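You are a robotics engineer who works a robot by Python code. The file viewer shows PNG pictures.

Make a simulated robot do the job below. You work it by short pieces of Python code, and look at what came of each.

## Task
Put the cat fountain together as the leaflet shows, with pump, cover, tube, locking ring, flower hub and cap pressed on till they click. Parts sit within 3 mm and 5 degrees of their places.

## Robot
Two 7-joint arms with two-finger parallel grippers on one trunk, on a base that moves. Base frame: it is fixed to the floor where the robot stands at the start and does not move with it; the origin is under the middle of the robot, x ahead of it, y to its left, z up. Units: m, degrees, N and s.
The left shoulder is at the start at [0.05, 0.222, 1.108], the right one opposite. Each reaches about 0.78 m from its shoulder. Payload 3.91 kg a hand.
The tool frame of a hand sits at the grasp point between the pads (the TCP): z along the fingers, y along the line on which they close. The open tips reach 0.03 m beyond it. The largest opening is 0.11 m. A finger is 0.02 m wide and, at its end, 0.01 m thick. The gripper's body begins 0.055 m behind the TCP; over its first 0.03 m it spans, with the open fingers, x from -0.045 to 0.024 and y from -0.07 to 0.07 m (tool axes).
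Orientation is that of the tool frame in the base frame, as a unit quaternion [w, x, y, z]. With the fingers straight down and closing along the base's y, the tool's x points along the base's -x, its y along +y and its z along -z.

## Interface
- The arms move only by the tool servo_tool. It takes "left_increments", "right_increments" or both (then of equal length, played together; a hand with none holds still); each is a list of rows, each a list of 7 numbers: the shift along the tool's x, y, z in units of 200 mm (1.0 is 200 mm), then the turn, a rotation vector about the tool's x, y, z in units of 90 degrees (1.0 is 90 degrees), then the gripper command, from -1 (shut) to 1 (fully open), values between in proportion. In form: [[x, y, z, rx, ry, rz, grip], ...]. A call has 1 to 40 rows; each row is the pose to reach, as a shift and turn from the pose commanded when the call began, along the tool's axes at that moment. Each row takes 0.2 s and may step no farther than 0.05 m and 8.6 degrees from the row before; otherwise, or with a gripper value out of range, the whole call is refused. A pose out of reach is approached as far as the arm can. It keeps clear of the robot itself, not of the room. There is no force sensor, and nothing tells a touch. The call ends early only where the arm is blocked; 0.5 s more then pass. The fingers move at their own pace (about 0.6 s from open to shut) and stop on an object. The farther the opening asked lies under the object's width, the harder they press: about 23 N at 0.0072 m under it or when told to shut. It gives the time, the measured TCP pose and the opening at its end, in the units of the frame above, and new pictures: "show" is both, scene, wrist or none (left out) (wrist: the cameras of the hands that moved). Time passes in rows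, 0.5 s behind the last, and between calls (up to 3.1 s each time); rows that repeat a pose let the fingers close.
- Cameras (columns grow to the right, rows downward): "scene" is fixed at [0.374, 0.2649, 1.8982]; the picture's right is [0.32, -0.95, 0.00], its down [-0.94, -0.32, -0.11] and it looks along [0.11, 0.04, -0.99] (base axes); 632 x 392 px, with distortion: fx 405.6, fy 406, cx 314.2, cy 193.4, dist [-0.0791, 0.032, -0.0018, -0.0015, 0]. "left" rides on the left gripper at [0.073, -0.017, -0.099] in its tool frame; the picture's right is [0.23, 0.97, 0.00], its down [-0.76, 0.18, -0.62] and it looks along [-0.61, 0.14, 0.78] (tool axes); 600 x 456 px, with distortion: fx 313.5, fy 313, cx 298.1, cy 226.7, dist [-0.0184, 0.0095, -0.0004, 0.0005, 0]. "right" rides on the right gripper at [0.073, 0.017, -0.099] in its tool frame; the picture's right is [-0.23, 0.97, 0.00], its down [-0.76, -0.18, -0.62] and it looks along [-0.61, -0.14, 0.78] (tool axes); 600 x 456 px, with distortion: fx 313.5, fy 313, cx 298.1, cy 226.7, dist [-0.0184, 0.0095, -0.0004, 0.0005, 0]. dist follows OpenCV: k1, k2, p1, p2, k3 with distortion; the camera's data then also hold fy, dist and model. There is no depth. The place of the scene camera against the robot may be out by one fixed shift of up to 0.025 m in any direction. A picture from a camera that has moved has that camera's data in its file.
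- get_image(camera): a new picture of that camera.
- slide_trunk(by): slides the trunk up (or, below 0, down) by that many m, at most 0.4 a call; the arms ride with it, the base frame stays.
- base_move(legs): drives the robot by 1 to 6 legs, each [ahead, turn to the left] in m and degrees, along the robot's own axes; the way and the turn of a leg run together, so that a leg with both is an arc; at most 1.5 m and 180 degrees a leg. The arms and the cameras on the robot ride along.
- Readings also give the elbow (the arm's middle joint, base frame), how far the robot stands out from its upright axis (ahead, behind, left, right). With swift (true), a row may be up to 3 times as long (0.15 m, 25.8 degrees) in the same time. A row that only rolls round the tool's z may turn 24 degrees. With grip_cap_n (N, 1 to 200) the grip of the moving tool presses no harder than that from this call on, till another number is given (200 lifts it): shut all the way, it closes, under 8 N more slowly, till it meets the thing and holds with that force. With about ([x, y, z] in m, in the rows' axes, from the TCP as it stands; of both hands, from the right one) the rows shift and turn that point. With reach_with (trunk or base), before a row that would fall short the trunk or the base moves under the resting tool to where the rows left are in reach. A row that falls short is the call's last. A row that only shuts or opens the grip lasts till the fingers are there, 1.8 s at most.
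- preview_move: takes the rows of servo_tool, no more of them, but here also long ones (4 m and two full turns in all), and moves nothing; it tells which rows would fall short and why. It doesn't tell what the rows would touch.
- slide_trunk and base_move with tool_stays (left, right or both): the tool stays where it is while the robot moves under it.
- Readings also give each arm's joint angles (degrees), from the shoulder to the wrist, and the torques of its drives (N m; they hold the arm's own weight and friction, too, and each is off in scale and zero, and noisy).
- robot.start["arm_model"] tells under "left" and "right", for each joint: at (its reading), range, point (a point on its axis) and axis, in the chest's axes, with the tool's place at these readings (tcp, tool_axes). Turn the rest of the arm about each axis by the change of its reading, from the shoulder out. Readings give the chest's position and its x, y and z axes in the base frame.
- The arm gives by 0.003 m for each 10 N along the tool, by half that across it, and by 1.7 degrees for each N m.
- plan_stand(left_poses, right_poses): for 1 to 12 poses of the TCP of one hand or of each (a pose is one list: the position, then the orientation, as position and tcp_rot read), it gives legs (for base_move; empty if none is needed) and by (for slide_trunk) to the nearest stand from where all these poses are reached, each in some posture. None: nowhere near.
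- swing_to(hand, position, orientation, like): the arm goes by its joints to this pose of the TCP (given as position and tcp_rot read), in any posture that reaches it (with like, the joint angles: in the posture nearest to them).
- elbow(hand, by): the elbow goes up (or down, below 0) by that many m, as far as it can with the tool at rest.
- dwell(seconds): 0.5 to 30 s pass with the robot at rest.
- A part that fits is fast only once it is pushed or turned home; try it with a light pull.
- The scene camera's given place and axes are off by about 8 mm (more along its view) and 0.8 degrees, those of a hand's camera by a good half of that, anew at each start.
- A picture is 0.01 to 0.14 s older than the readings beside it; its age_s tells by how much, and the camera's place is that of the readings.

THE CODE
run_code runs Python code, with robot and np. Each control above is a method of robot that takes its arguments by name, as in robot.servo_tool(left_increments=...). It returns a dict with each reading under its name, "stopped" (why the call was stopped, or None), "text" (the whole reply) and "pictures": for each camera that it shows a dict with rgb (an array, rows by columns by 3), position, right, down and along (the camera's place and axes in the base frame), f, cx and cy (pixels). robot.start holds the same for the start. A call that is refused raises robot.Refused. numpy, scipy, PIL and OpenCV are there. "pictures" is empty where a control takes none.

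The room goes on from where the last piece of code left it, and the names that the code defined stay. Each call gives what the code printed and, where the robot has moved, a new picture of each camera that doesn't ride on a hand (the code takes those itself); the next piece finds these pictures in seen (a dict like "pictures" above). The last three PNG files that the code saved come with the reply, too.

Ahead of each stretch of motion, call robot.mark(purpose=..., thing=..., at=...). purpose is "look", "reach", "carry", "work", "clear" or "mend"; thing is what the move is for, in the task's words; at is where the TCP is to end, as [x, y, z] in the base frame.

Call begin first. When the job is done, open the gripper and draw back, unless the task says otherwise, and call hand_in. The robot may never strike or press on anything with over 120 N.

Request:
begin()

```text
The code runs in /workdir/runs/start0.
t: 0.0
left_position: [0.2564, 0.3887, 1.075]
left_tcp_rot: [0.0, 0.0, 1.0, 0.0]
left_width: 0.1102
left_joint angles: [35.1, 117.2, -14.8, 124.6, 121.3, -95.4, 24.2]
left_joint torques: [2.53, 7.56, 5.22, -2.5, 0.01, -0.02, -0.09]
left_elbow: [-0.0125, 0.4869, 1.2241]
right_position: [0.4, 0.0499, 1.138]
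right_tcp_rot: [0.0, 0.0, 1.0, 0.001]
right_width: 0.1101
right_joint angles: [118.0, 2.2, -84.0, 72.9, -64.6, 104.0, -104.7]
right_joint torques: [12.61, 2.3, 4.49, -2.51, -0.01, 0.09, 0.03]
right_elbow: [0.3099, -0.2129, 1.2499]
trunk travel left (down, up): [-0.35, 0.132]
robot x, y, heading: [-0.0012, 0.0034, 0.1]
stands out: [0.445, 0.293, 0.561, 0.293]
chest position: [-0.0009, -0.001, 1.1101]
chest axes: [[1.0, 0.0, 0.0], [0.0, 1.0, 0.0], [0.0, 0.0, 1.0]]
at 0 s; pictures: scene
```

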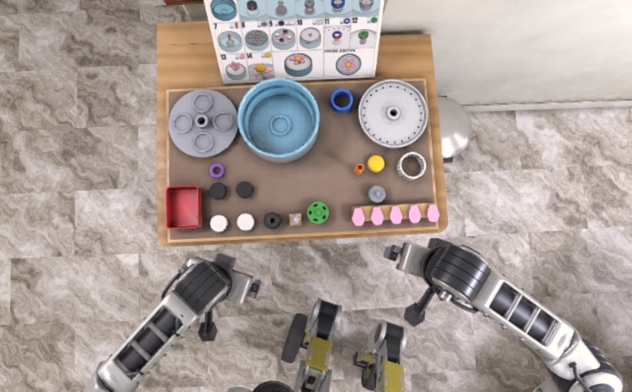

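```python
import json, cv2
from PIL import Image
s=robot.start
for k,v in s.items():
    if k=='pictures':
        for c,p in v.items():
            print(c,{a:(b if a!='rgb' else b.shape) for a,b in p.items()})
    else: print(k,v)
p=s['pictures']['scene']
im=Image.fromarray(p['rgb']).crop((140,0,480,260)).resize((1360,1040),Image.LANCZOS); im.save('a.png')
l=robot.get_image(camera='left'); r=robot.get_image(camera='right')
print(l.keys())
for n,x in (('left',l),('right',r)):
    print({a:(b if a!='rgb' else b.shape) for a,b in x['pictures'][n].items()})
    Image.fromarray(x['pictures'][n]['rgb']).save(n+'.png')
```

```text
stopped None
text t: 0.0
left_position: [0.2564, 0.3887, 1.075]
left_tcp_rot: [0.0, 0.0, 1.0, 0.0]
left_width: 0.1102
left_joint angles: [35.1, 117.2, -14.8, 124.6, 121.3, -95.4, 24.2]
left_joint torques: [2.53, 7.56, 5.22, -2.5, 0.01, -0.02, -0.09]
left_elbow: [-0.0125, 0.4869, 1.2241]
right_position: [0.4, 0.0499, 1.138]
right_tcp_rot: [0.0, 0.0, 1.0, 0.001]
right_width: 0.1101
right_joint angles: [118.0, 2.2, -84.0, 72.9, -64.6, 104.0, -104.7]
right_joint torques: [12.61, 2.3, 4.49, -2.51, -0.01, 0.09, 0.03]
right_elbow: [0.3099, -0.2129, 1.2499]
trunk travel left (down, up): [-0.35, 0.132]
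robot x, y, heading: [-0.0012, 0.0034, 0.1]
stands out: [0.445, 0.293, 0.561, 0.293]
chest position: [-0.0009, -0.001, 1.1101]
chest axes: [[1.0, 0.0, 0.0], [0.0, 1.0, 0.0], [0.0, 0.0, 1.0]]
t 0.0
left_position [0.2564, 0.3887, 1.075]
left_tcp_rot [0.0, 0.0, 1.0, 0.0]
left_width 0.1102
left_joint angles [35.1, 117.2, -14.8, 124.6, 121.3, -95.4, 24.2]
left_joint torques [2.53, 7.56, 5.22, -2.5, 0.01, -0.02, -0.09]
left_elbow [-0.0125, 0.4869, 1.2241]
right_position [0.4, 0.0499, 1.138]
right_tcp_rot [0.0, 0.0, 1.0, 0.001]
right_width 0.1101
right_joint angles [118.0, 2.2, -84.0, 72.9, -64.6, 104.0, -104.7]
right_joint torques [12.61, 2.3, 4.49, -2.51, -0.01, 0.09, 0.03]
right_elbow [0.3099, -0.2129, 1.2499]
trunk travel left (down, up) [-0.35, 0.132]
robot x, y, heading [-0.0012, 0.0034, 0.1]
stands out [0.445, 0.293, 0.561, 0.293]
chest position [-0.0009, -0.001, 1.1101]
chest axes [[1.0, 0.0, 0.0], [0.0, 1.0, 0.0], [0.0, 0.0, 1.0]]
scene {'position': array([0.374 , 0.2649, 1.8982]), 'right': array([ 0.3237, -0.9462,  0.    ]), 'down': array([-0.9401, -0.3216, -0.1126]), 'along': array([ 0.1065,  0.0364, -0.9936]), 'f': 405.6, 'cx': 314.2, 'cy': 193.4, 'fy': 406.0, 'dist': array([-0.0791,  0.032 , -0.0018, -0.0015,  0.    ]), 'model': 'radial', 'age_s': 0.027, 'rgb': (392, 632, 3)}
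right {'position': array([0.3275, 0.0659, 1.2368]), 'right': array([2.262e-01, 9.741e-01, 7.000e-04]), 'down': array([ 0.7614, -0.1772,  0.6236]), 'along': array([ 0.6075, -0.1406, -0.7817]), 'f': 313.5, 'cx': 298.1, 'cy': 226.7, 'fy': 313.0, 'dist': array([-0.0184,  0.0095, -0.0004,  0.0005,  0.    ]), 'model': 'radial', 'age_s': 0.02, 'rgb': (456, 600, 3)}
left {'position': array([0.1841, 0.3702, 1.1738]), 'right': array([-2.269e-01,  9.739e-01,  7.000e-04]), 'down': array([0.7611, 0.1769, 0.624 ]), 'along': array([ 0.6077,  0.1421, -0.7813]), 'f': 313.5, 'cx': 298.1, 'cy': 226.7, 'fy': 313.0, 'dist': array([-0.0184,  0.0095, -0.0004,  0.0005,  0.    ]), 'model': 'radial', 'age_s': 0.015, 'rgb': (456, 600, 3)}
arm_model {'left': {'at': [35.14, 117.18, -14.81, 124.55, 121.32, -95.36, 24.21], 'range': [[-66.0, 170.0], [-23.0, 147.0], [-147.0, 147.0], [2.0, 144.0], [-164.0, 164.0], [-115.0, 115.0], [-172.0, 172.0]], 'point': [[0.05, 0.1578, 0.0], [0.05, 0.2222, 0.0], [0.0265, 0.3017, 0.0333], [-0.0098, 0.4893, 0.1186], [0.08, 0.4677, 0.1375], [0.2578, 0.3877, 0.1558], [0.2578, 0.3877, 0.1008]], 'axis': [[0.0, -1.0, 0.0], [0.8177, 0.0, 0.5756], [0.2629, -0.8896, -0.3735], [0.286, 0.4416, -0.8504], [-0.908, 0.4084, -0.0933], [-0.4102, -0.912, -0.0002], [0.0, -0.0003, 1.0]], 'slides': [False, False, False, False, False, False, False], 'tcp': [0.2578, 0.3877, -0.0342], 'tool_axes': [[-1.0, 0.0002, 0.0], [0.0002, 1.0, 0.0003], [0.0, 0.0003, -1.0]]}, 'right': {'at': [117.97, 2.21, -84.04, 72.87, -64.63, 103.99, -104.69], 'range': [[-66.0, 170.0], [-23.0, 147.0], [-147.0, 147.0], [2.0, 144.0], [-164.0, 164.0], [-115.0, 115.0], [-172.0, 172.0]], 'point': [[0.05, -0.1578, 0.0], [0.05, -0.2222, 0.0], [0.1288, -0.2257, 0.0418], [0.3123, -0.2139, 0.1417], [0.3519, -0.134, 0.1724], [0.4001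, 0.0498, 0.2199], [0.4001, 0.0499, 0.1649]], 'axis': [[0.0, -1.0, 0.0], [0.4691, 0.0, -0.8832], [0.8825, -0.0386, 0.4687], [-0.4701, -0.1037, 0.8765], [0.2458, 0.9384, 0.2429], [-0.9674, 0.2534, 0.0], [0.0003, 0.001, -1.0]], 'slides': [False, False, False, False, False, False, False], 'tcp': [0.4001, 0.05, 0.0299], 'tool_axes': [[-1.0, -0.0002, -0.0003], [-0.0002, 1.0, 0.001], [0.0003, 0.001, -1.0]]}}
dict_keys(['stopped', 'text', 'taken', 'pictures'])
{'position': array([0.1841, 0.3702, 1.1738]), 'right': array([-2.269e-01,  9.739e-01,  7.000e-04]), 'down': array([0.7611, 0.1769, 0.624 ]), 'along': array([ 0.6077,  0.1421, -0.7813]), 'f': 313.5, 'cx': 298.1, 'cy': 226.7, 'fy': 313.0, 'dist': array([-0.0184,  0.0095, -0.0004,  0.0005,  0.    ]), 'model': 'radial', 'age_s': 0.015, 'rgb': (456, 600, 3)}
{'position': array([0.3275, 0.0659, 1.2368]), 'right': array([2.262e-01, 9.741e-01, 7.000e-04]), 'down': array([ 0.7614, -0.1772,  0.6236]), 'along': array([ 0.6075, -0.1406, -0.7817]), 'f': 313.5, 'cx': 298.1, 'cy': 226.7, 'fy': 313.0, 'dist': array([-0.0184,  0.0095, -0.0004,  0.0005,  0.    ]), 'model': 'radial', 'age_s': 0.02, 'rgb': (456, 600, 3)}
at 0 s; pictures: a.png, left.png, right.png
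```

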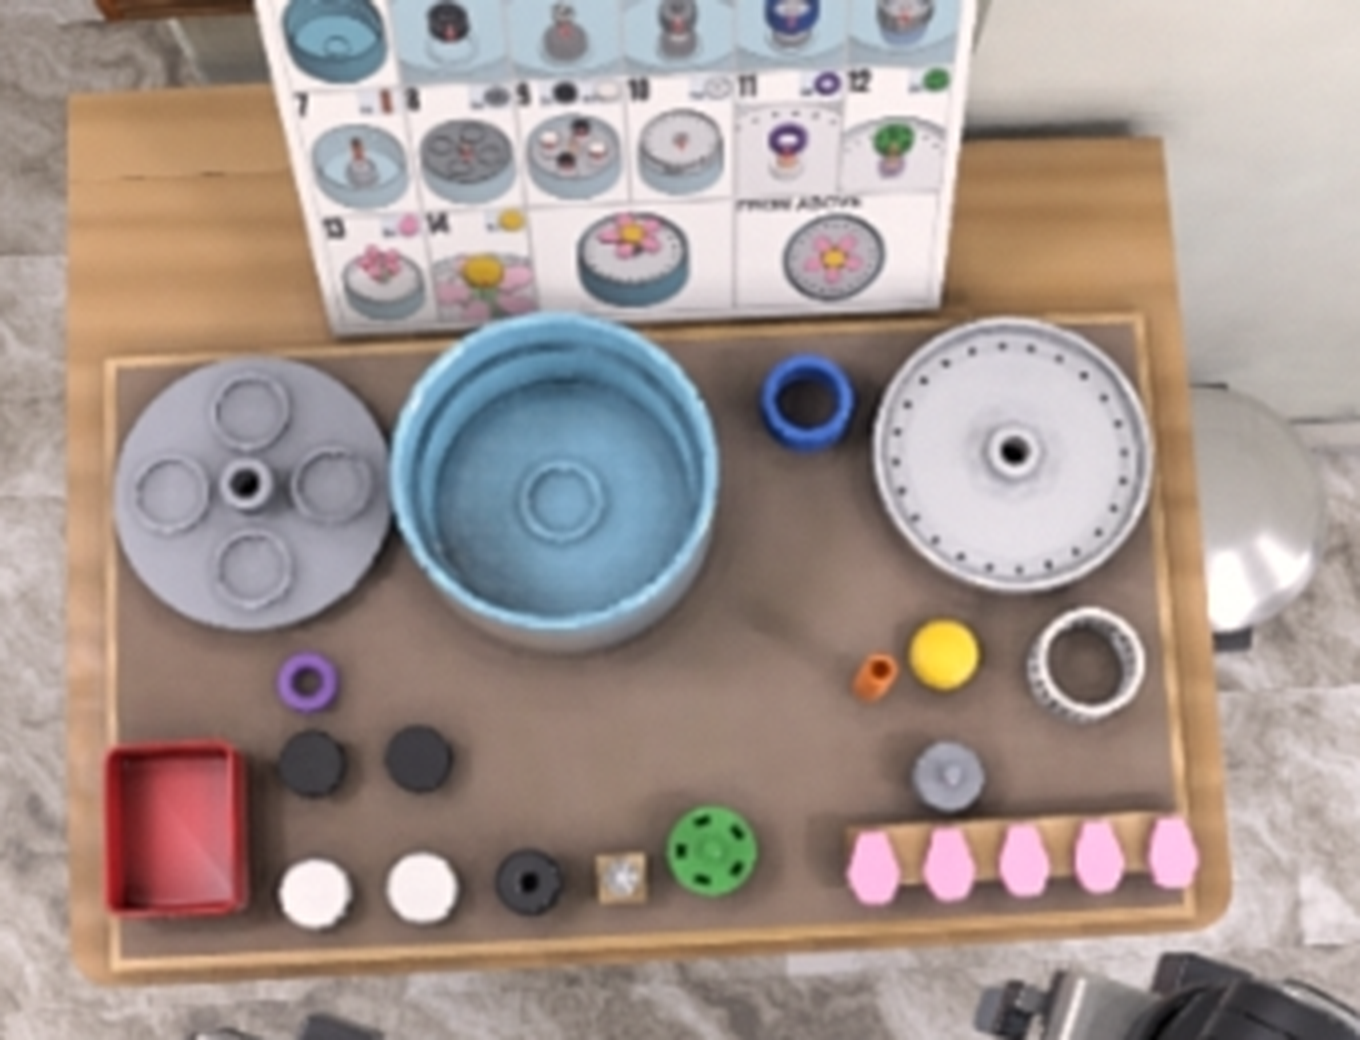

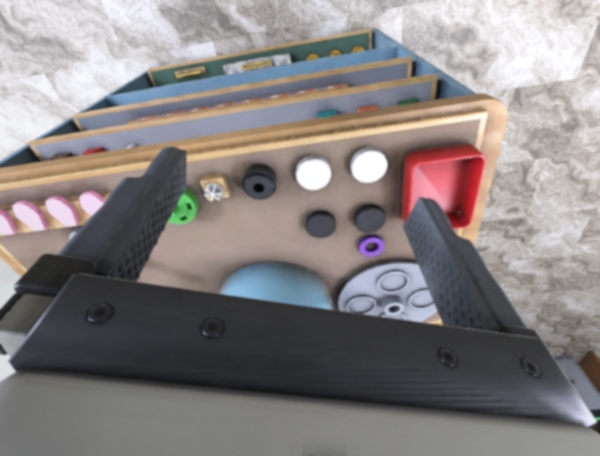

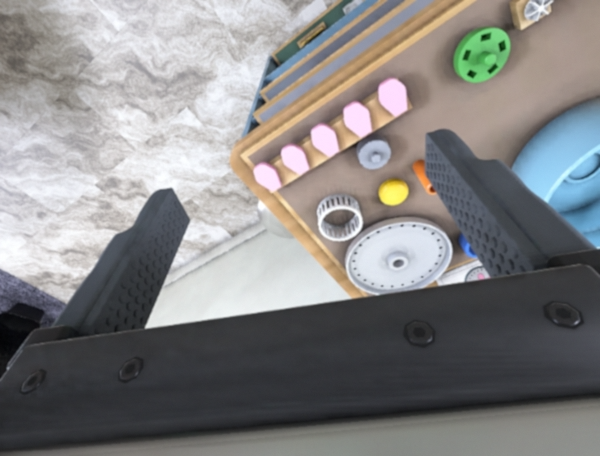

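```python
from scipy.spatial.transform import Rotation as Rot
from scipy.optimize import least_squares
np.set_printoptions(precision=4,suppress=True,linewidth=150)
def camR(p): 
    R=np.array([p['right'],p['down'],p['along']],float)
    u,_,vt=np.linalg.svd(R); return u@vt
def Kmat(p): return np.array([[p['f'],0,p['cx']],[0,p['fy'],p['cy']],[0,0,1.]])
def ray(p,uv):
    n=cv2.undistortPoints(np.array(uv,float).reshape(-1,1,2),Kmat(p),np.array(p['dist'],float)).reshape(-1,2)
    d=np.c_[n,np.ones(len(n))]@camR(p)
    return d/np.linalg.norm(d,axis=1,keepdims=True)
def proj(p,X):
    X=np.atleast_2d(X); c=(X-p['position'])@camR(p).T
    x=c[:,0]/c[:,2]; y=c[:,1]/c[:,2]; k1,k2,p1,p2,k3=p['dist']; r2=x*x+y*y
    f=1+k1*r2+k2*r2*r2+k3*r2**3
    xd=x*f+2*p1*x*y+p2*(r2+2*x*x); yd=y*f+p1*(r2+2*y*y)+2*p2*x*y
    return np.c_[p['f']*xd+p['cx'],p['fy']*yd+p['cy']]
def onz(p,uv,z):
    d=ray(p,uv); t=(z-p['position'][2])/d[:,2]; return p['position']+d*t[:,None]
def tri(obs):
    A=np.zeros((3,3)); b=np.zeros(3)
    for p,uv in obs:
        d=ray(p,[uv])[0]; M=np.eye(3)-np.outer(d,d); A+=M; b+=M@p['position']
    X=np.linalg.solve(A,b)
    return X,[np.round(proj(p,X)[0]-uv,1) for p,uv in obs]
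def crop(p,box,k,name):
    rgb=p['rgb'] if isinstance(p,dict) else p
    im=Image.fromarray(rgb).crop(box); im=im.resize((im.width*k,im.height*k),Image.BICUBIC); im.save(name); return im
S0=s['pictures']['scene']; L0=l['pictures']['left']; R0=r['pictures']['right']
def sc(u,v): return (140+(u+.5)/4-.5,(v+.5)/4-.5)
print('white1',tri([(S0,sc(316,892)),(L0,(369,166))]))
print('white2',tri([(S0,sc(423,888)),(L0,(313,175))]))
print('imp',tri([(S0,sc(622,878)),(L0,(213,191)),(R0,(538,9))]))
print('imp LR',tri([(L0,(213,191)),(R0,(538,9))]))
print('purple',tri([(S0,sc(307,682)),(L0,(372,247))]))
print('yellow',tri([(S0,sc(944,654)),(R0,(393,193))]))
print('lid hub',tri([(S0,sc(1014,451)),(R0,(398,263))]))
print('tray hub',tri([(S0,sc(245,483)),(L0,(394,308))]))
print('corner FL',tri([(S0,sc(115,965)),(L0,(485,115))]))
crop(L0,(150,110,500,330),4,'left.png'); crop(R0,(220,0,600,300),4,'right.png')
crop(S0,(195,0,395,90),7,'a.png')
```

```text
white1 (array([0.3364, 0.5054, 0.834 ]), [array([4.4, 0.4]), array([9.5, 0.8])])
white2 (array([0.3593, 0.4389, 0.8463]), [array([3.5, 1.2]), array([7.8, 2.2])])
imp (array([0.4111, 0.3183, 0.8325]), [array([4.4, 0.1]), array([ 4.5, -3.1]), array([ 8.7, -1. ])])
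imp LR (array([0.4129, 0.3117, 0.8333]), [array([-0.9, -2.7]), array([2. , 2.7])])
purple (array([0.4663, 0.562 , 0.8262]), [array([4.3, 0.3]), array([7.7, 0.8])])
yellow (array([0.6324, 0.1639, 0.7929]), [array([ 3.1, -0.8]), array([ 4.2, -3.7])])
lid hub (array([0.7776, 0.1625, 0.8162]), [array([ 3.3, -0.4]), array([ 4.1, -2.7])])
tray hub (array([0.5794, 0.645 , 0.8411]), [array([4.5, 0. ]), array([7.1, 0.8])])
corner FL (array([0.2499, 0.6274, 0.8009]), [array([ 4.6, -2. ]), array([12.4, -4.3])])
at 0 s; pictures: left.png, right.png, a.png
```

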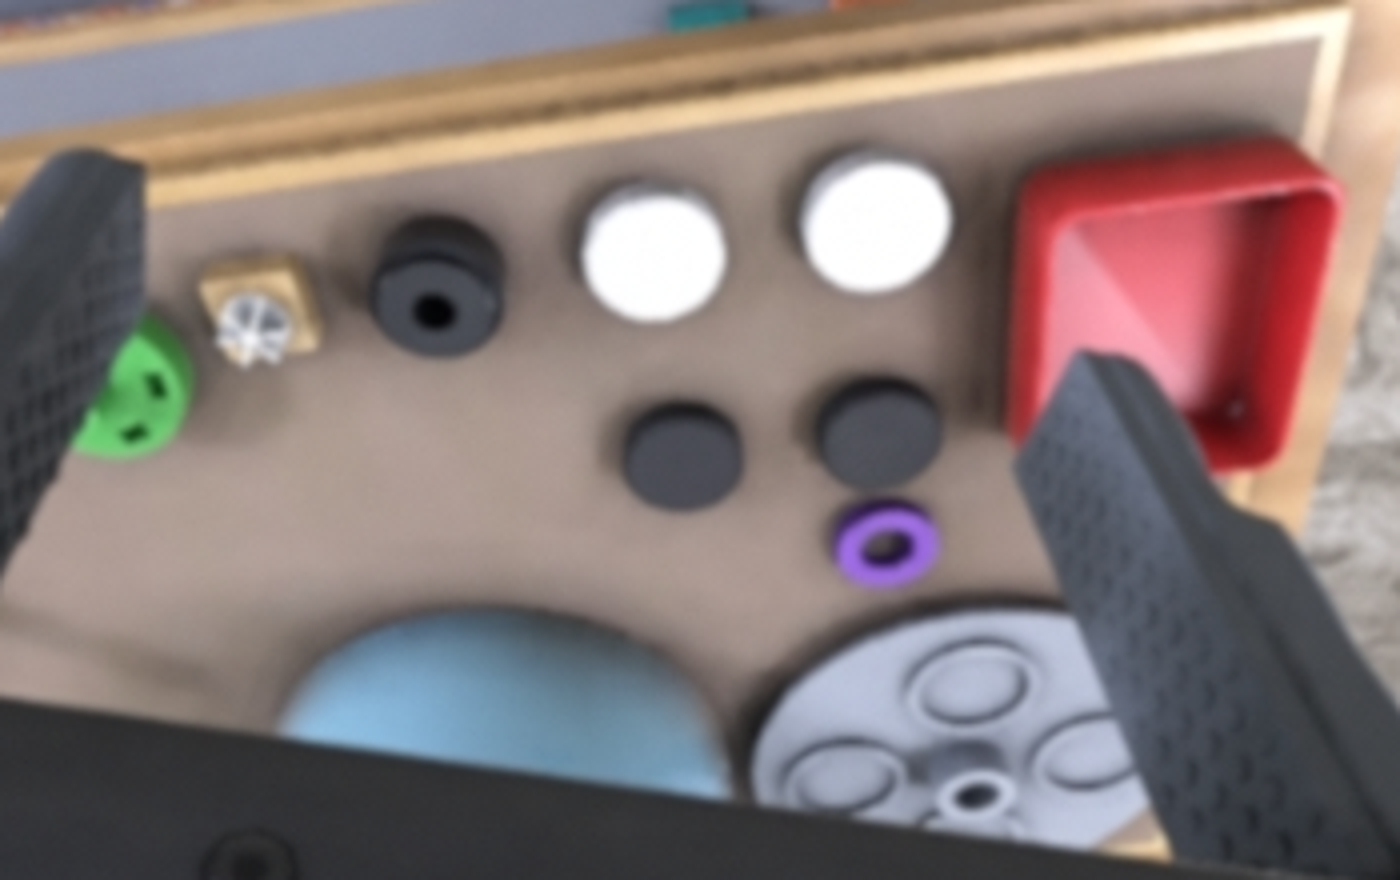

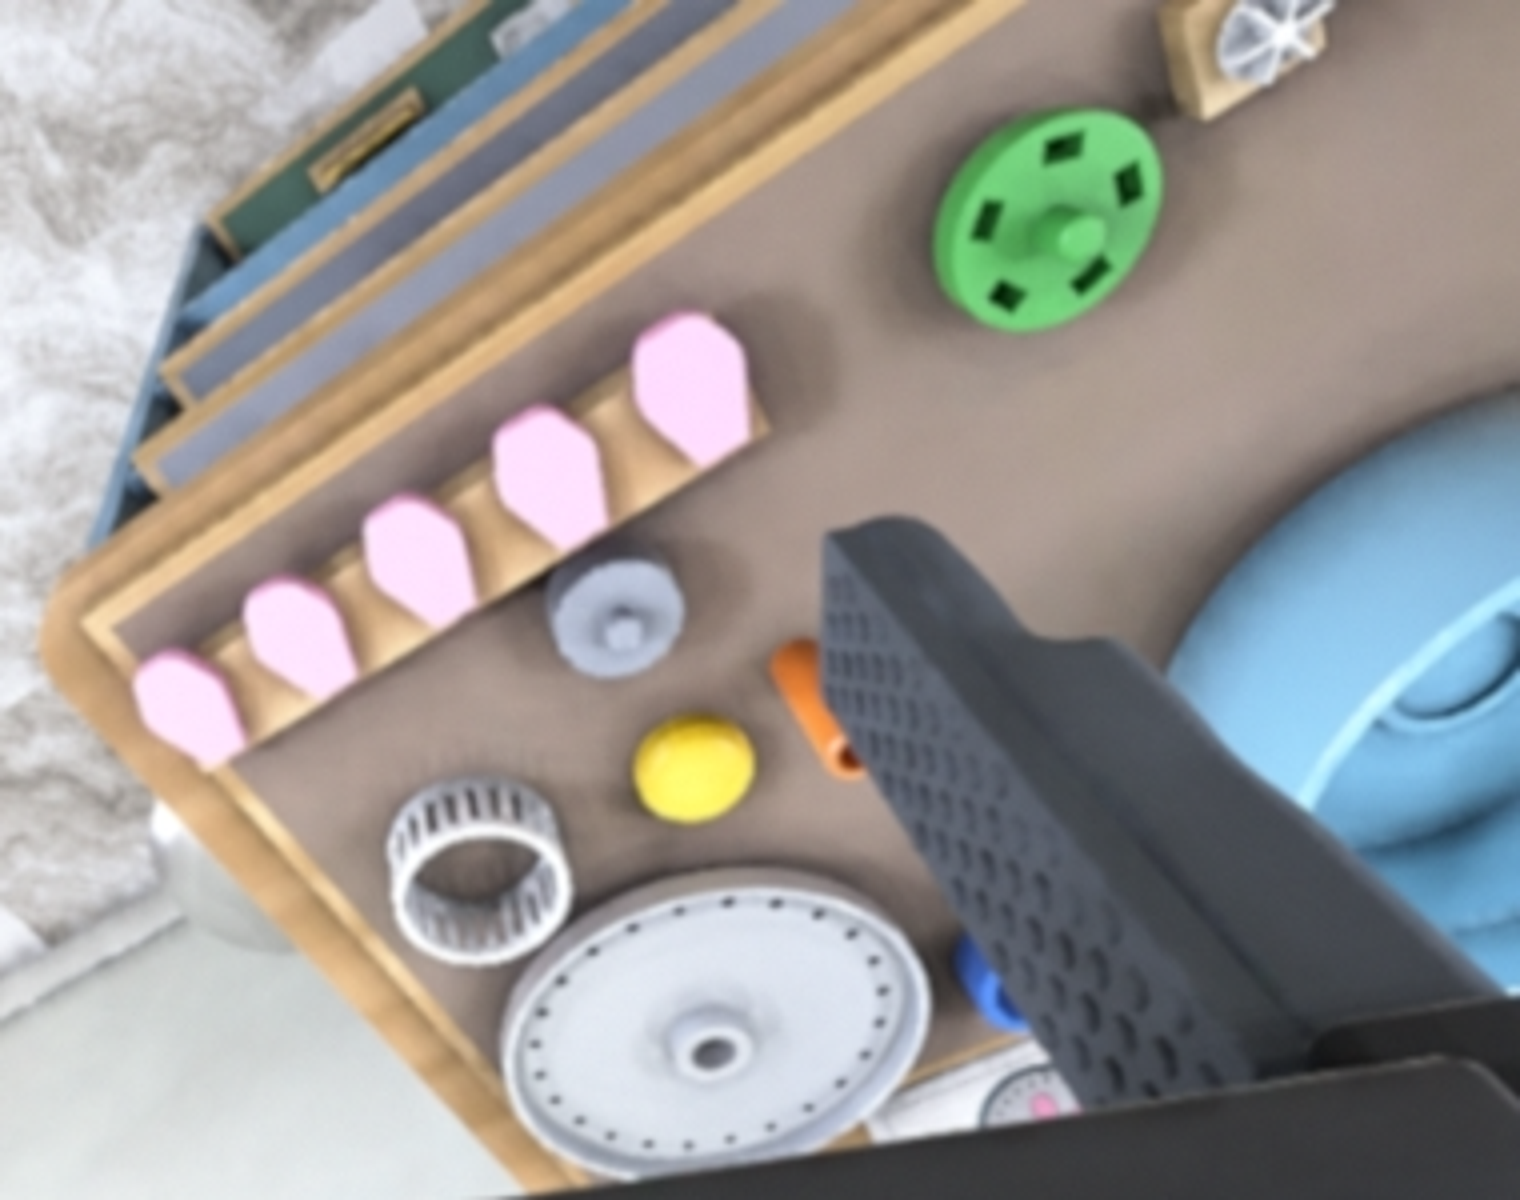

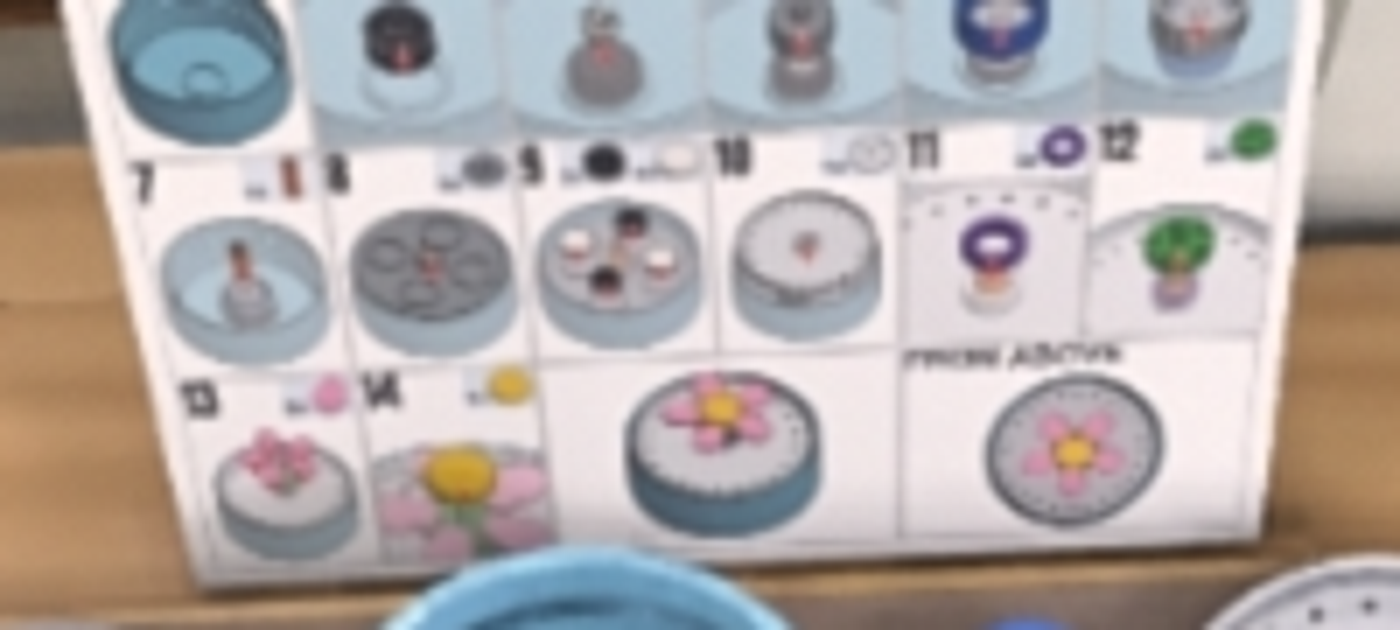

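```python
def Lc(u,v): return (150+(u+.5)/4-.5,110+(v+.5)/4-.5)
def Rc(u,v): return (220+(u+.5)/4-.5,(v+.5)/4-.5)
pts={'white1':[('S',sc(316,892)),('L',Lc(877,226))],
'white2':[('S',sc(423,888)),('L',Lc(654,258))],
'black1':[('S',sc(311,761)),('L',Lc(880,440))],
'black2':[('S',sc(419,757)),('L',Lc(683,462))],
'pump':[('S',sc(529,882)),('L',Lc(434,311))],
'imp':[('S',sc(622,878)),('L',Lc(253,331)),('R',Rc(1283,35))],
'purple':[('S',sc(307,682)),('L',Lc(887,549))],
'trayhub':[('S',sc(245,483)),('L',Lc(976,795))],
'lidhub':[('S',sc(1014,451)),('R',Rc(713,1054))],
'tube':[('S',sc(881,668)),('R',Rc(851,757))],
'cage':[('S',sc(1090,661)),('R',Rc(482,893))],
'cover':[('S',sc(953,774)),('R',Rc(625,634))],
'hub':[('S',sc(712,850)),('R',Rc(1082,240))],
'cFL':[('S',sc(115,965)),('L',Lc(1335,22))],
'cFR':[('S',sc(1190,913)),('R',Rc(95,625))],
}
def adj(p,d):
    q=dict(p); R=camR(p)@Rot.from_rotvec(d[3:]).as_matrix().T
    q['right'],q['down'],q['along']=R; q['position']=p['position']+d[:3]; return q
C0={'S':S0,'L':L0,'R':R0}
names=list(pts)
X0=np.array([tri([(C0[c],uv) for c,uv in pts[n]])[0] for n in names])
def res(x):
    C={c:adj(C0[c],x[6*i:6*i+6]) for i,c in enumerate('SLR')}
    X=x[18:].reshape(-1,3); o=[]
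    for n,P in zip(names,X):
        for c,uv in pts[n]: o+=list((proj(C[c],P)[0]-uv)/0.5)
    o+=list(x[:3]/0.017)+list(x[3:6]/np.radians(.6))
    for i in (1,2): o+=list(x[6*i:6*i+3]/0.003)+list(x[6*i+3:6*i+6]/np.radians(.35))
    g=dict(zip(names,X))
    o+=[(g['cFL'][2]-g['cFR'][2])/.001,(g['white1'][2]-g['white2'][2])/.001,(g['black1'][2]-g['black2'][2])/.001]
    return np.array(o)
sol=least_squares(res,np.r_[np.zeros(18),X0.ravel()])
print(sol.cost,sol.x[:18].reshape(3,6))
G=dict(zip(names,sol.x[18:].reshape(-1,3)))
for n in names: print(n,G[n])
Sa=adj(S0,sol.x[:6])
e=G['cFL']-G['cFR']; th=np.degrees(np.arctan2(-e[0],e[1])); print('table angle',th)
for n,uv,z in [('bowlfloor',sc(562,502),.80),('bowlrim',sc(555,472),.89),('blue',sc(808,400),.83),('tabFL',sc(75,985),.79),('tabFR',sc(1233,927),.79),('leafL',sc(335,335),.79),('leafR',sc(942,310),.79),('tabBL',sc(70,97),.79)]:
    print(n,onz(Sa,[uv],z)[0])
```

```text
5.675732230947209 [[ 0.0011 -0.0039 -0.008  -0.0128 -0.0067 -0.0047]
 [-0.0034 -0.0006  0.0022  0.002   0.0046 -0.0017]
 [ 0.0034  0.0008 -0.002   0.0011 -0.004  -0.0013]]
white1 [0.3422 0.5005 0.8167]
white2 [0.3687 0.4343 0.8168]
black1 [0.4239 0.5337 0.8142]
black2 [0.4496 0.4666 0.8142]
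pump [0.3942 0.368  0.8332]
imp [0.4152 0.3123 0.8322]
purple [0.473  0.5552 0.8147]
trayhub [0.5844 0.6361 0.8357]
lidhub [0.7755 0.1526 0.8281]
tube [0.5953 0.1953 0.8681]
cage [0.6515 0.0627 0.8355]
cover [0.5494 0.1278 0.8352]
hub [0.4511 0.2615 0.8443]
cFL [0.2534 0.6136 0.8044]
cFR [ 0.517  -0.0593  0.8044]
table angle 21.38465094191134
bowlfloor [0.649 0.436 0.8  ]
bowlrim [0.6435 0.4322 0.89  ]
blue [0.7628 0.2968 0.83  ]
tabFL [0.2297 0.6402 0.79  ]
tabFR [ 0.5189 -0.0944  0.79  ]
leafL [0.715 0.63  0.79 ]
leafR [0.8724 0.2282 0.79  ]
tabBL [0.8242 0.878  0.79  ]
at 0 s; pictures: none, as the robot has not moved
```

```python
crop(S0,(80,220,632,392),3,'a.png')
AM=robot.start['arm_model']
def fk(side,q,full=False):
    m=AM[side]; T=np.eye(4); Ps=[]
    for i in range(7):
        ax=np.array(m['axis'][i]); ax/=np.linalg.norm(ax); p=np.array(m['point'][i])
        Ps.append((T@np.r_[p,1])[:3])
        R=Rot.from_rotvec(ax*np.radians(q[i]-m['at'][i])).as_matrix()
        M=np.eye(4); M[:3,:3]=R; M[:3,3]=p-R@p; T=T@M
    P=(T@np.r_[m['tcp'],1])[:3]; R=T[:3,:3]@np.array(m['tool_axes']).T
    return (P,R,Ps) if full else (P,R)
for side in ('left','right'):
    P,R,Ps=fk(side,[0,0,0,0,0,0,0],True); print(side,P,R,np.array(Ps))
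    P,R,Ps=fk(side,[0,0,0,2,0,0,0],True); print(np.linalg.norm(Ps[5]-Ps[1]))
    P,R,Ps=fk(side,[0,0,0,15,0,0,0],True); print(np.linalg.norm(Ps[5]-Ps[1]))
print([m for m in dir(robot) if not m.startswith('_')])
B=np.array([.646,.434]); A_=np.array([np.cos(np.radians(21.4)),np.sin(np.radians(21.4))]); B_=np.array([-A_[1],A_[0]])
for n in names: print(n,(G[n][:2]-B)@A_,(G[n][:2]-B)@B_)
```

```text
left [ 0.0501  0.2221 -0.7756] [[-1.      0.      0.0001]
 [ 0.      1.      0.    ]
 [-0.0001  0.     -1.    ]] [[ 0.05    0.1578  0.    ]
 [ 0.05    0.2222  0.    ]
 [ 0.05    0.2221 -0.0893]
 [ 0.07    0.2222 -0.2976]
 [ 0.05    0.2221 -0.3898]
 [ 0.0501  0.2221 -0.5856]
 [ 0.0501  0.2221 -0.6406]]
0.5861905613066212
0.5857916902411611
right [ 0.05   -0.2224 -0.7756] [[-1.     -0.      0.0002]
 [-0.      1.     -0.0001]
 [-0.0002 -0.0001 -1.    ]] [[ 0.05   -0.1578  0.    ]
 [ 0.05   -0.2222  0.    ]
 [ 0.05   -0.2223 -0.0893]
 [ 0.0699 -0.2223 -0.2976]
 [ 0.05   -0.2224 -0.3897]
 [ 0.05   -0.2223 -0.5856]
 [ 0.05   -0.2224 -0.6406]]
0.5862141418143155
0.5857998870024876
['Refused', 'start']
white1 -0.25863321289144353 0.17277848944355748
white2 -0.2580869308748477 0.10145401432561313
black1 -0.17042020328473118 0.17386034254066426
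black2 -0.1709969505738579 0.10205278162710098
pump -0.25854148603898813 0.03047488171102012
imp -0.2593280286351672 -0.029127611281316117
purple -0.11684383017364129 0.17598358364653136
trayhub 0.016369004220564698 0.21068051429206358
lidhub 0.017902692558215718 -0.3092271657402933
tube -0.13435511825787708 -0.2037751165137229
cage -0.1303701857611089 -0.34768528924693604
cover -0.2017126688735098 -0.2498269165843568
hub -0.24439250163937887 -0.08952432459252783
cFL -0.2999604747968683 0.31048015482788927
cFR -0.30015408446142094 -0.4122362700082735
at 0 s; pictures: a.png
```

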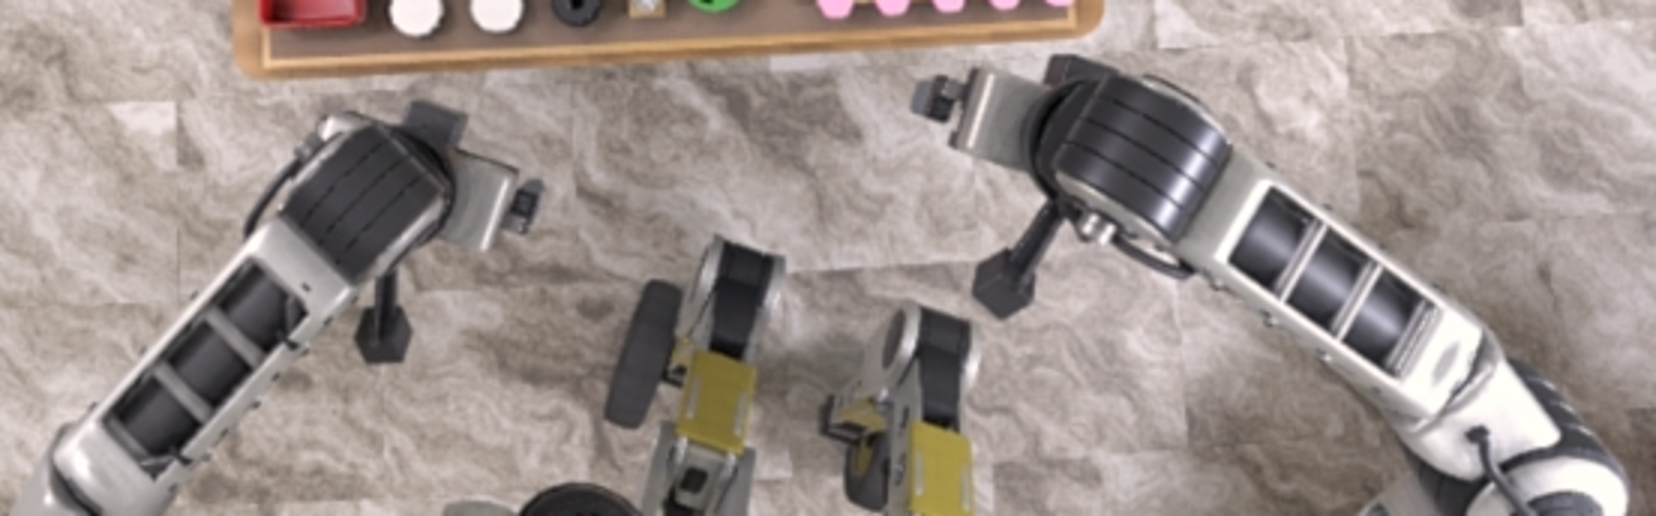

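```python
TH=21.4
def T2B(a,b,z): return np.r_[B+a*A_+b*B_,z]
def B2T(P): return np.array([(P[:2]-B)@A_,(P[:2]-B)@B_,P[2]])
def Rdown(yaw,pitch=0.):
    # yaw: heading (deg, base frame) of the tool's -x; pitch: fingers swung forward
    return Rot.from_euler('z',yaw,degrees=True).as_matrix()@Rot.from_euler('y',-pitch,degrees=True).as_matrix()@np.diag([-1.,1,-1])
def quat(R):
    q=Rot.from_matrix(R).as_quat(); return [float(q[3]),float(q[0]),float(q[1]),float(q[2])]
def q2R(q): return Rot.from_quat([q[1],q[2],q[3],q[0]]).as_matrix()
def ik(side,P,R,q0,w=0.002):
    rg=np.array(AM[side]['range']); mid=rg.mean(1); hf=(rg[:,1]-rg[:,0])/2
    def f(q):
        p,r=fk(side,q); return np.r_[(p-P)*10,Rot.from_matrix(r@R.T).as_rotvec(),w*((q-mid)/hf)**3*10]
    so=least_squares(f,np.clip(q0,rg[:,0]+.1,rg[:,1]-.1),bounds=(rg[:,0],rg[:,1]),max_nfev=60,x_scale=50)
    p,r,Ps=fk(side,so.x,True)
    return so.x,np.linalg.norm(p-P),np.min(np.minimum(so.x-rg[:,0],rg[:,1]-so.x)),Ps[3]
tg={'pump':(-.259,.03,.84),'imp':(-.259,-.029,.85),'impup':(-.24,-.029,.92),'white1':(-.259,.173,.83),'tray':(.016,.211,.85),'lid':(.018,-.309,.845),'blue':(.059,-.17,.84),'cage':(-.13,-.348,.84),'pet5':(-.25,-.39,.86),'bowl':(0,0,.84),'top':(0,0,1.02)}
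qs=np.array(AM['left']['at'])
for phi,a0,b0,zc in [(-40,-.645,-.19,1.15),(-50,-.65,-.155,1.15),(-50,-.65,-.155,1.19),(-60,-.66,-.12,1.17)]:
    hd=TH+phi; c=T2B(a0,b0,zc); Rz=Rot.from_euler('z',hd,degrees=True).as_matrix()
    print('stand',phi,a0,b0,zc,c,hd,'shoulder',B2T(c+Rz@[.05,.222,0]))
    for n,t in tg.items():
        q,e,m,el=ik('left',Rz.T@(T2B(*t)-c),Rz.T@Rdown(TH),qs)
        print('  ',n,np.round(q),round(e,4),round(m),np.round(B2T(c+Rz@el),2))
```

```text
stand -40 -0.645 -0.19 1.15 [0.1148 0.0218 1.15  ] -18.6 shoulder [-0.464  -0.0521  1.15  ]
   pump [ 22. 118. -77. 137.  68. -36.  74.] 0.0 7 [-0.32  0.18  1.27]
   imp [ 22. 110. -66. 141.  68. -50.  84.] 0.0 3 [-0.3   0.18  1.23]
   impup [ 43. 117. -66. 142.  87. -63.  70.] 0.0 2 [-0.34  0.21  1.24]
   white1 [ 23. 126. -98. 119. 106. -17.  18.] 0.0 21 [-0.35  0.18  1.29]
   tray [  5.  85. -23.  44. 100. -74.  -6.] 0.0 41 [-0.26  0.16  1.12]
   lid [ 74.  33. -81.  44.  81. -81.  51.] 0.0 34 [-0.18 -0.1   1.08]
   blue [ 70.  50. -78.  49.  83. -79.  38.] 0.0 36 [-0.18 -0.01  1.09]
   cage [ 75.  40. -90.  84.  79. -79.  85.] 0.0 36 [-0.17 -0.07  1.09]
   pet5 [ 80.  31. -96.  99.  80. -80. 109.] 0.0 35 [-0.18 -0.12  1.1 ]
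   bowl [ 45.  82. -61.  77.  88. -73.  35.] 0.0 42 [-0.24  0.14  1.11]
   top [-12. 109.   2.  81. 110. -82.  32.] 0.0 33 [-0.25  0.14  1.24]
stand -50 -0.65 -0.155 1.15 [0.0974 0.0525 1.15  ] -28.6 shoulder [-0.4478 -0.0506  1.15  ]
   pump [ 18. 124. -85. 140.  57. -27.  89.] 0.0 4 [-0.28  0.15  1.29]
   imp [ 26. 117. -77. 144.  63. -43.  93.] 0.0 0 [-0.27  0.16  1.26]
   impup [ 50. 126. -77. 144.  88. -60.  71.] 0.0015 0 [-0.33  0.2   1.26]
   white1 [  26.  129. -112.  122.  110.   -9.   16.] 0.0 18 [-0.32  0.17  1.3 ]
   tray [ 56. 100. -99.  52. 124. -62.  -7.] 0.0 40 [-0.24  0.16  1.17]
   lid [ 73.  46. -80.  52.  82. -80.  56.] 0.0 35 [-0.16 -0.09  1.09]
   blue [ 65.  63. -75.  57.  85. -78.  43.] 0.0 37 [-0.16  0.01  1.09]
   cage [ 73.  49. -87.  87.  79. -79.  89.] 0.0 36 [-0.16 -0.07  1.09]
   pet5 [ 79.  40. -94. 100.  79. -81. 112.] 0.0 34 [-0.16 -0.12  1.1 ]
   bowl [ 24.  95. -54.  83. 100. -61.  37.] 0.0 52 [-0.22  0.14  1.17]
   top [ 23. 111. -34.  86. 110. -82.  35.] 0.0 33 [-0.25  0.15  1.24]
stand -50 -0.65 -0.155 1.19 [0.0974 0.0525 1.19  ] -28.6 shoulder [-0.4478 -0.0506  1.19  ]
   pump [ 15. 115. -86. 135.  44. -27. 101.] 0.0 9 [-0.25  0.15  1.29]
   imp [ 17. 109. -75. 139.  52. -40. 101.] 0.0 5 [-0.24  0.15  1.27]
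   impup [ 37. 121. -77. 143.  76. -49.  80.] 0.0 1 [-0.29  0.18  1.3 ]
   white1 [  19.  119. -111.  117.   59.   -0.   71.] 0.0 27 [-0.27  0.16  1.31]
   tray [ 35.  94. -92.  47. 138. -55. -13.] 0.0 26 [-0.22  0.14  1.19]
   lid [ 67.  42. -76.  46.  79. -77.  53.] 0.0 38 [-0.17 -0.1   1.1 ]
   blue [ 59.  59. -70.  52.  82. -75.  41.] 0.0 40 [-0.16 -0.    1.11]
   cage [ 66.  47. -84.  83.  75. -76.  87.] 0.0 39 [-0.16 -0.07  1.1 ]
   pet5 [ 71.  38. -91.  97.  73. -79. 111.] 0.0 36 [-0.17 -0.12  1.11]
   bowl [ 16.  91. -49.  79.  98. -58.  36.] 0.0 56 [-0.21  0.13  1.18]
   top [ 26. 108. -41.  87. 107. -78.  36.] 0.0 37 [-0.24  0.15  1.27]
stand -60 -0.66 -0.12 1.17 [0.0753 0.0815 1.17  ] -38.6 shoulder [-0.4427 -0.0523  1.17  ]
   pump [ 20. 122. -97. 138.  40. -22. 109.] 0.0 6 [-0.24  0.12  1.3 ]
   imp [ 23. 118. -86. 143.  51. -35. 106.] 0.0 1 [-0.23  0.12  1.28]
   impup [ 43. 132. -84. 144.  85. -48.  75.] 0.0015 0 [-0.3   0.17  1.31]
   white1 [  35.  129. -128.  120.  106.   -4.   21.] 0.0 18 [-0.29  0.16  1.31]
   tray [  99.  114. -123.   52.  103.  -68.   -3.] 0.0 24 [-0.25  0.18  1.14]
   lid [ 66.  55. -75.  52.  82. -78.  56.] 0.0 37 [-0.15 -0.09  1.1 ]
   blue [ 52.  72. -65.  57.  87. -74.  43.] 0.0 41 [-0.16  0.01  1.11]
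   cage [ 65.  58. -82.  87.  78. -77.  89.] 0.0 38 [-0.15 -0.07  1.1 ]
   pet5 [ 72.  49. -89. 100.  76. -80. 113.] 0.0 35 [-0.16 -0.12  1.11]
   bowl [ 36. 102. -79.  82. 109. -51.  35.] 0.0 45 [-0.2   0.11  1.21]
   top [ 46. 116. -61.  89. 108. -80.  36.] 0.0 31 [-0.24  0.15  1.26]
at 0 s; pictures: none, as the robot has not moved
```

```python
for z in (.1,.3,.4,.5,.6,.7):
    print(z,onz(Sa,[(328,300),(395,322),(341,306),(319,299),(295,338),(300,314)],z)[:,:2].round(3).tolist())
c=T2B(-.655,-.19,1.15); print(c)
poses=[list(T2B(*t))+quat(Rdown(TH)) for t in tg.values()]
print(robot.plan_stand(left_poses=poses))
crop(S0,(270,285,430,392),7,'a.png')
```

```text
0.1 [[0.157, 0.097], [0.159, -0.21], [0.151, 0.035], [0.149, 0.136], [-0.041, 0.181], [0.062, 0.193]]
0.3 [[0.182, 0.115], [0.183, -0.158], [0.176, 0.061], [0.174, 0.15], [0.005, 0.19], [0.097, 0.201]]
0.4 [[0.194, 0.125], [0.195, -0.131], [0.188, 0.073], [0.187, 0.157], [0.028, 0.194], [0.115, 0.204]]
0.5 [[0.206, 0.134], [0.207, -0.105], [0.201, 0.086], [0.2, 0.164], [0.052, 0.199], [0.132, 0.208]]
0.6 [[0.218, 0.143], [0.219, -0.079], [0.213, 0.098], [0.212, 0.171], [0.075, 0.203], [0.15, 0.212]]
0.7 [[0.23, 0.152], [0.231, -0.052], [0.226, 0.111], [0.225, 0.178], [0.098, 0.207], [0.167, 0.216]]
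[0.1055 0.0181 1.15  ]
{'stopped': None, 'text': 'legs: None\nby: None', 'legs': None, 'by': None, 'pictures': {}}
at 0 s; pictures: scene, a.png
```

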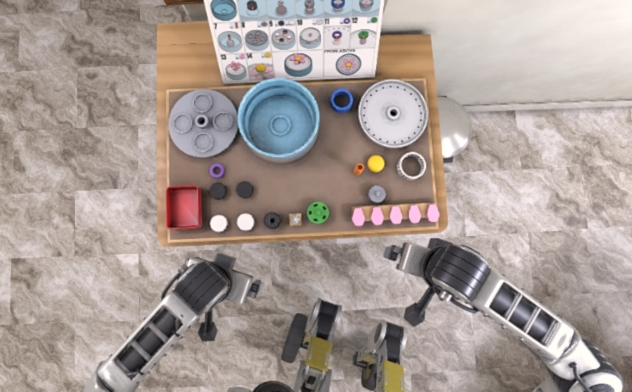

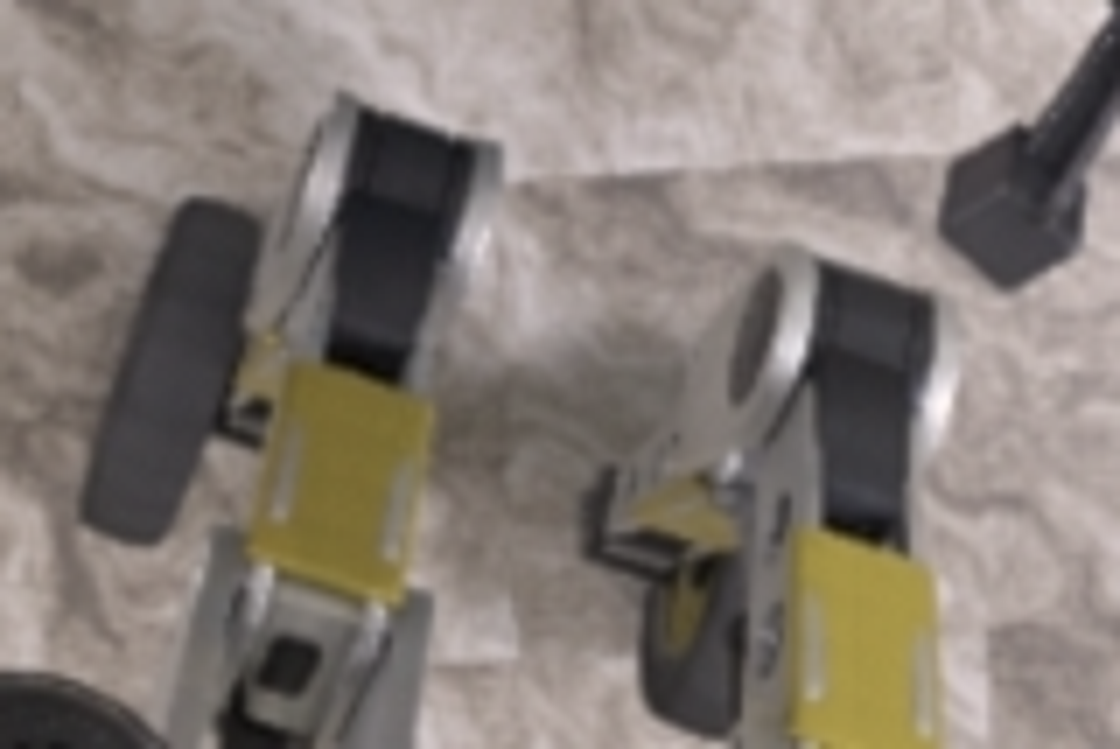

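```python
from scipy.spatial.transform import Slerp
CMD={'left':[np.array(s['left_position']),q2R(s['left_tcp_rot']),1.0],'right':[np.array(s['right_position']),q2R(s['right_tcp_rot']),1.0]}
def g_of(w): return float(np.clip(2*w/0.11-1,-1,1))
def mkrows(side,poses,base=None):
    P0,R0_=(base or CMD[side])[:2]
    return [list(map(float,np.r_[R0_.T@(P-P0)/0.2,Rot.from_matrix(R0_.T@R).as_rotvec()/(np.pi/2),g])) for P,R,g in poses]
def prev(poses,side='left'):
    try:
        o=robot.preview_move(**{side+'_increments':mkrows(side,poses)}); return o['text']
    except robot.Refused as e: return 'REFUSED '+str(e)
hd=TH-40; cS=T2B(-.655,-.19,1.15); Rz=Rot.from_euler('z',hd,degrees=True).as_matrix()
def fut(t,yaw=TH,pitch=0): return (Rz.T@(T2B(*t)-cS)+np.array([0,0,1.11]),Rz.T@Rdown(yaw,pitch),1.)
print(prev([fut((0,-.06,1.08),pitch=45),fut((-.259,.03,.92)),fut(tg['pump']),fut((-.24,.03,.92)),fut((0,0,.97)),fut(tg['bowl']),fut((0,0,.97)),fut(tg['impup']),fut(tg['imp']),fut(tg['impup']),fut((0,0,.97))]))
print(prev([fut((0,0,.97)),fut((.059,-.17,.93)),fut(tg['blue']),fut(tg['lid']),fut(tg['cage']),fut(tg['pet5']),fut(tg['top']),fut((.016,.211,.95)),fut(tg['tray']),fut((.016,.211,1.0)),fut(tg['white1'])]))
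```

```text
every row is in reach
every row is in reach
at 0 s; pictures: scene
```

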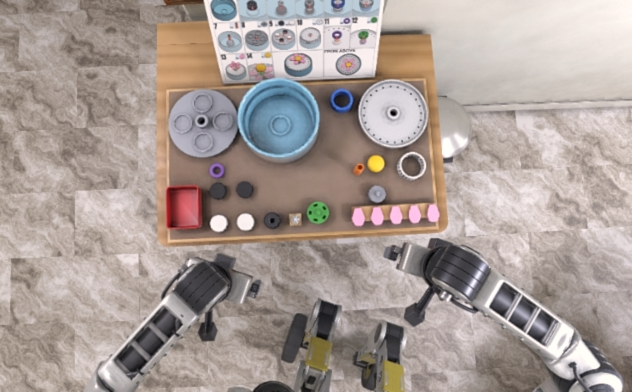

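```python
robot.mark(purpose='reach',thing='cat fountain parts on the table',at=[0.467,0.317,1.075])
o=robot.base_move(legs=[[0.09,0],[0.04,-13]])
print(o['text'])
```

```text
t: 2.2
left_position: [0.4691, 0.3144, 1.074]
left_tcp_rot: [0.0, 0.114, 0.993, 0.0]
left_width: 0.1102
left_joint angles: [35.1, 117.1, -14.8, 124.5, 121.3, -95.3, 24.2]
left_joint torques: [2.63, 7.96, 5.09, -1.92, 0.01, -0.01, -0.08]
left_elbow: [0.2315, 0.4768, 1.2252]
right_position: [0.5311, -0.0474, 1.1382]
right_tcp_rot: [0.0, 0.113, 0.994, 0.001]
right_width: 0.1101
right_joint angles: [117.9, 2.3, -84.1, 72.9, -64.7, 104.0, -104.8]
right_joint torques: [12.92, 1.62, 4.59, -2.78, -0.04, 0.03, 0.01]
right_elbow: [0.3885, -0.2842, 1.2494]
trunk travel left (down, up): [-0.35, 0.132]
robot x, y, heading: [0.1301, -0.0048, -12.9]
stands out: [0.446, 0.293, 0.561, 0.293]
chest position: [0.1298, -0.0043, 1.1086]
chest axes: [[0.9742, -0.2257, -0.0001], [0.2257, 0.9742, 0.0001], [0.0001, -0.0001, 1.0]]
at 2 s; pictures: scene
```

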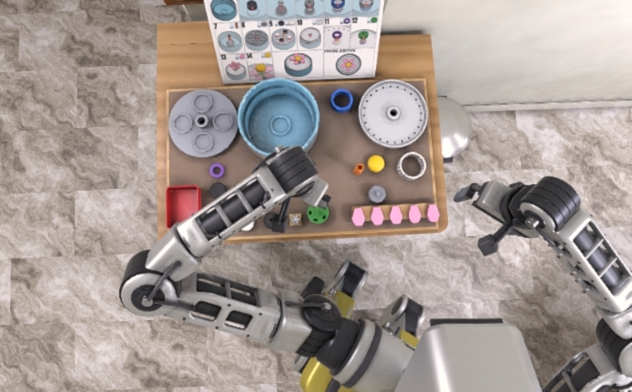

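```python
PICS={}
ST={'o':o}
def snap(name,cam='left',save=True):
    x=robot.get_image(camera=cam); p=x['pictures'][cam]
    p['cam']=cam
    if cam!='scene':
        p['tcp']=np.array(ST['o'][cam+'_position']); p['cmd']=[np.array(CMD[cam][0]),np.array(CMD[cam][1])]; p['q']=ST['o'][cam+'_joint angles']; p['w']=ST['o'][cam+'_width']
    PICS[name]=p
    if save: Image.fromarray(p['rgb']).save(name+'.png')
    return p
for n,p,c in (('L0',L0,'left'),('R0',R0,'right'),('S0',S0,'scene')): p['cam']=c; PICS[n]=p
Rb=Rot.from_euler('z',-13.05,degrees=True).as_matrix()
for sd in ('left','right'):
    CMD[sd]=[Rb@CMD[sd][0]+np.array([.1305,-.005,0]),Rb@CMD[sd][1],1.]
    print(sd,CMD[sd][0],o[sd+'_position'],quat(CMD[sd][1]))
a=snap('L1'); b=snap('R1','right')
print(a['position'],a['right'],a['down'],a['along'])
a2=robot.get_image(camera='left'); print(a2['text'], a2['pictures']['left']['position'], np.abs(a2['pictures']['left']['rgb'].astype(int)-a['rgb']).mean())
crop(a,(0,0,600,330),2,'L1.png'); crop(b,(0,0,600,330),2,'R1.png')
```

```text
left [0.468  0.3158 1.075 ] [0.4691, 0.3144, 1.074] [0.0, 0.11363673048392114, 0.9935223668770244, 0.0]
right [ 0.5314 -0.0467  1.138 ] [0.5311, -0.0474, 1.1382] [0.00011363667366559853, 0.11363667366559854, 0.9935218701162136, 0.0009935218701162135]
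[0.3942 0.3149 1.1719] [0.0004 1.     0.0002] [ 0.782  -0.0004  0.6232] [ 0.6232 -0.0002 -0.782 ]
taken [0.3942 0.3149 1.1719] 11.734309210526316
at 2 s; pictures: L1.png, R1.png
```

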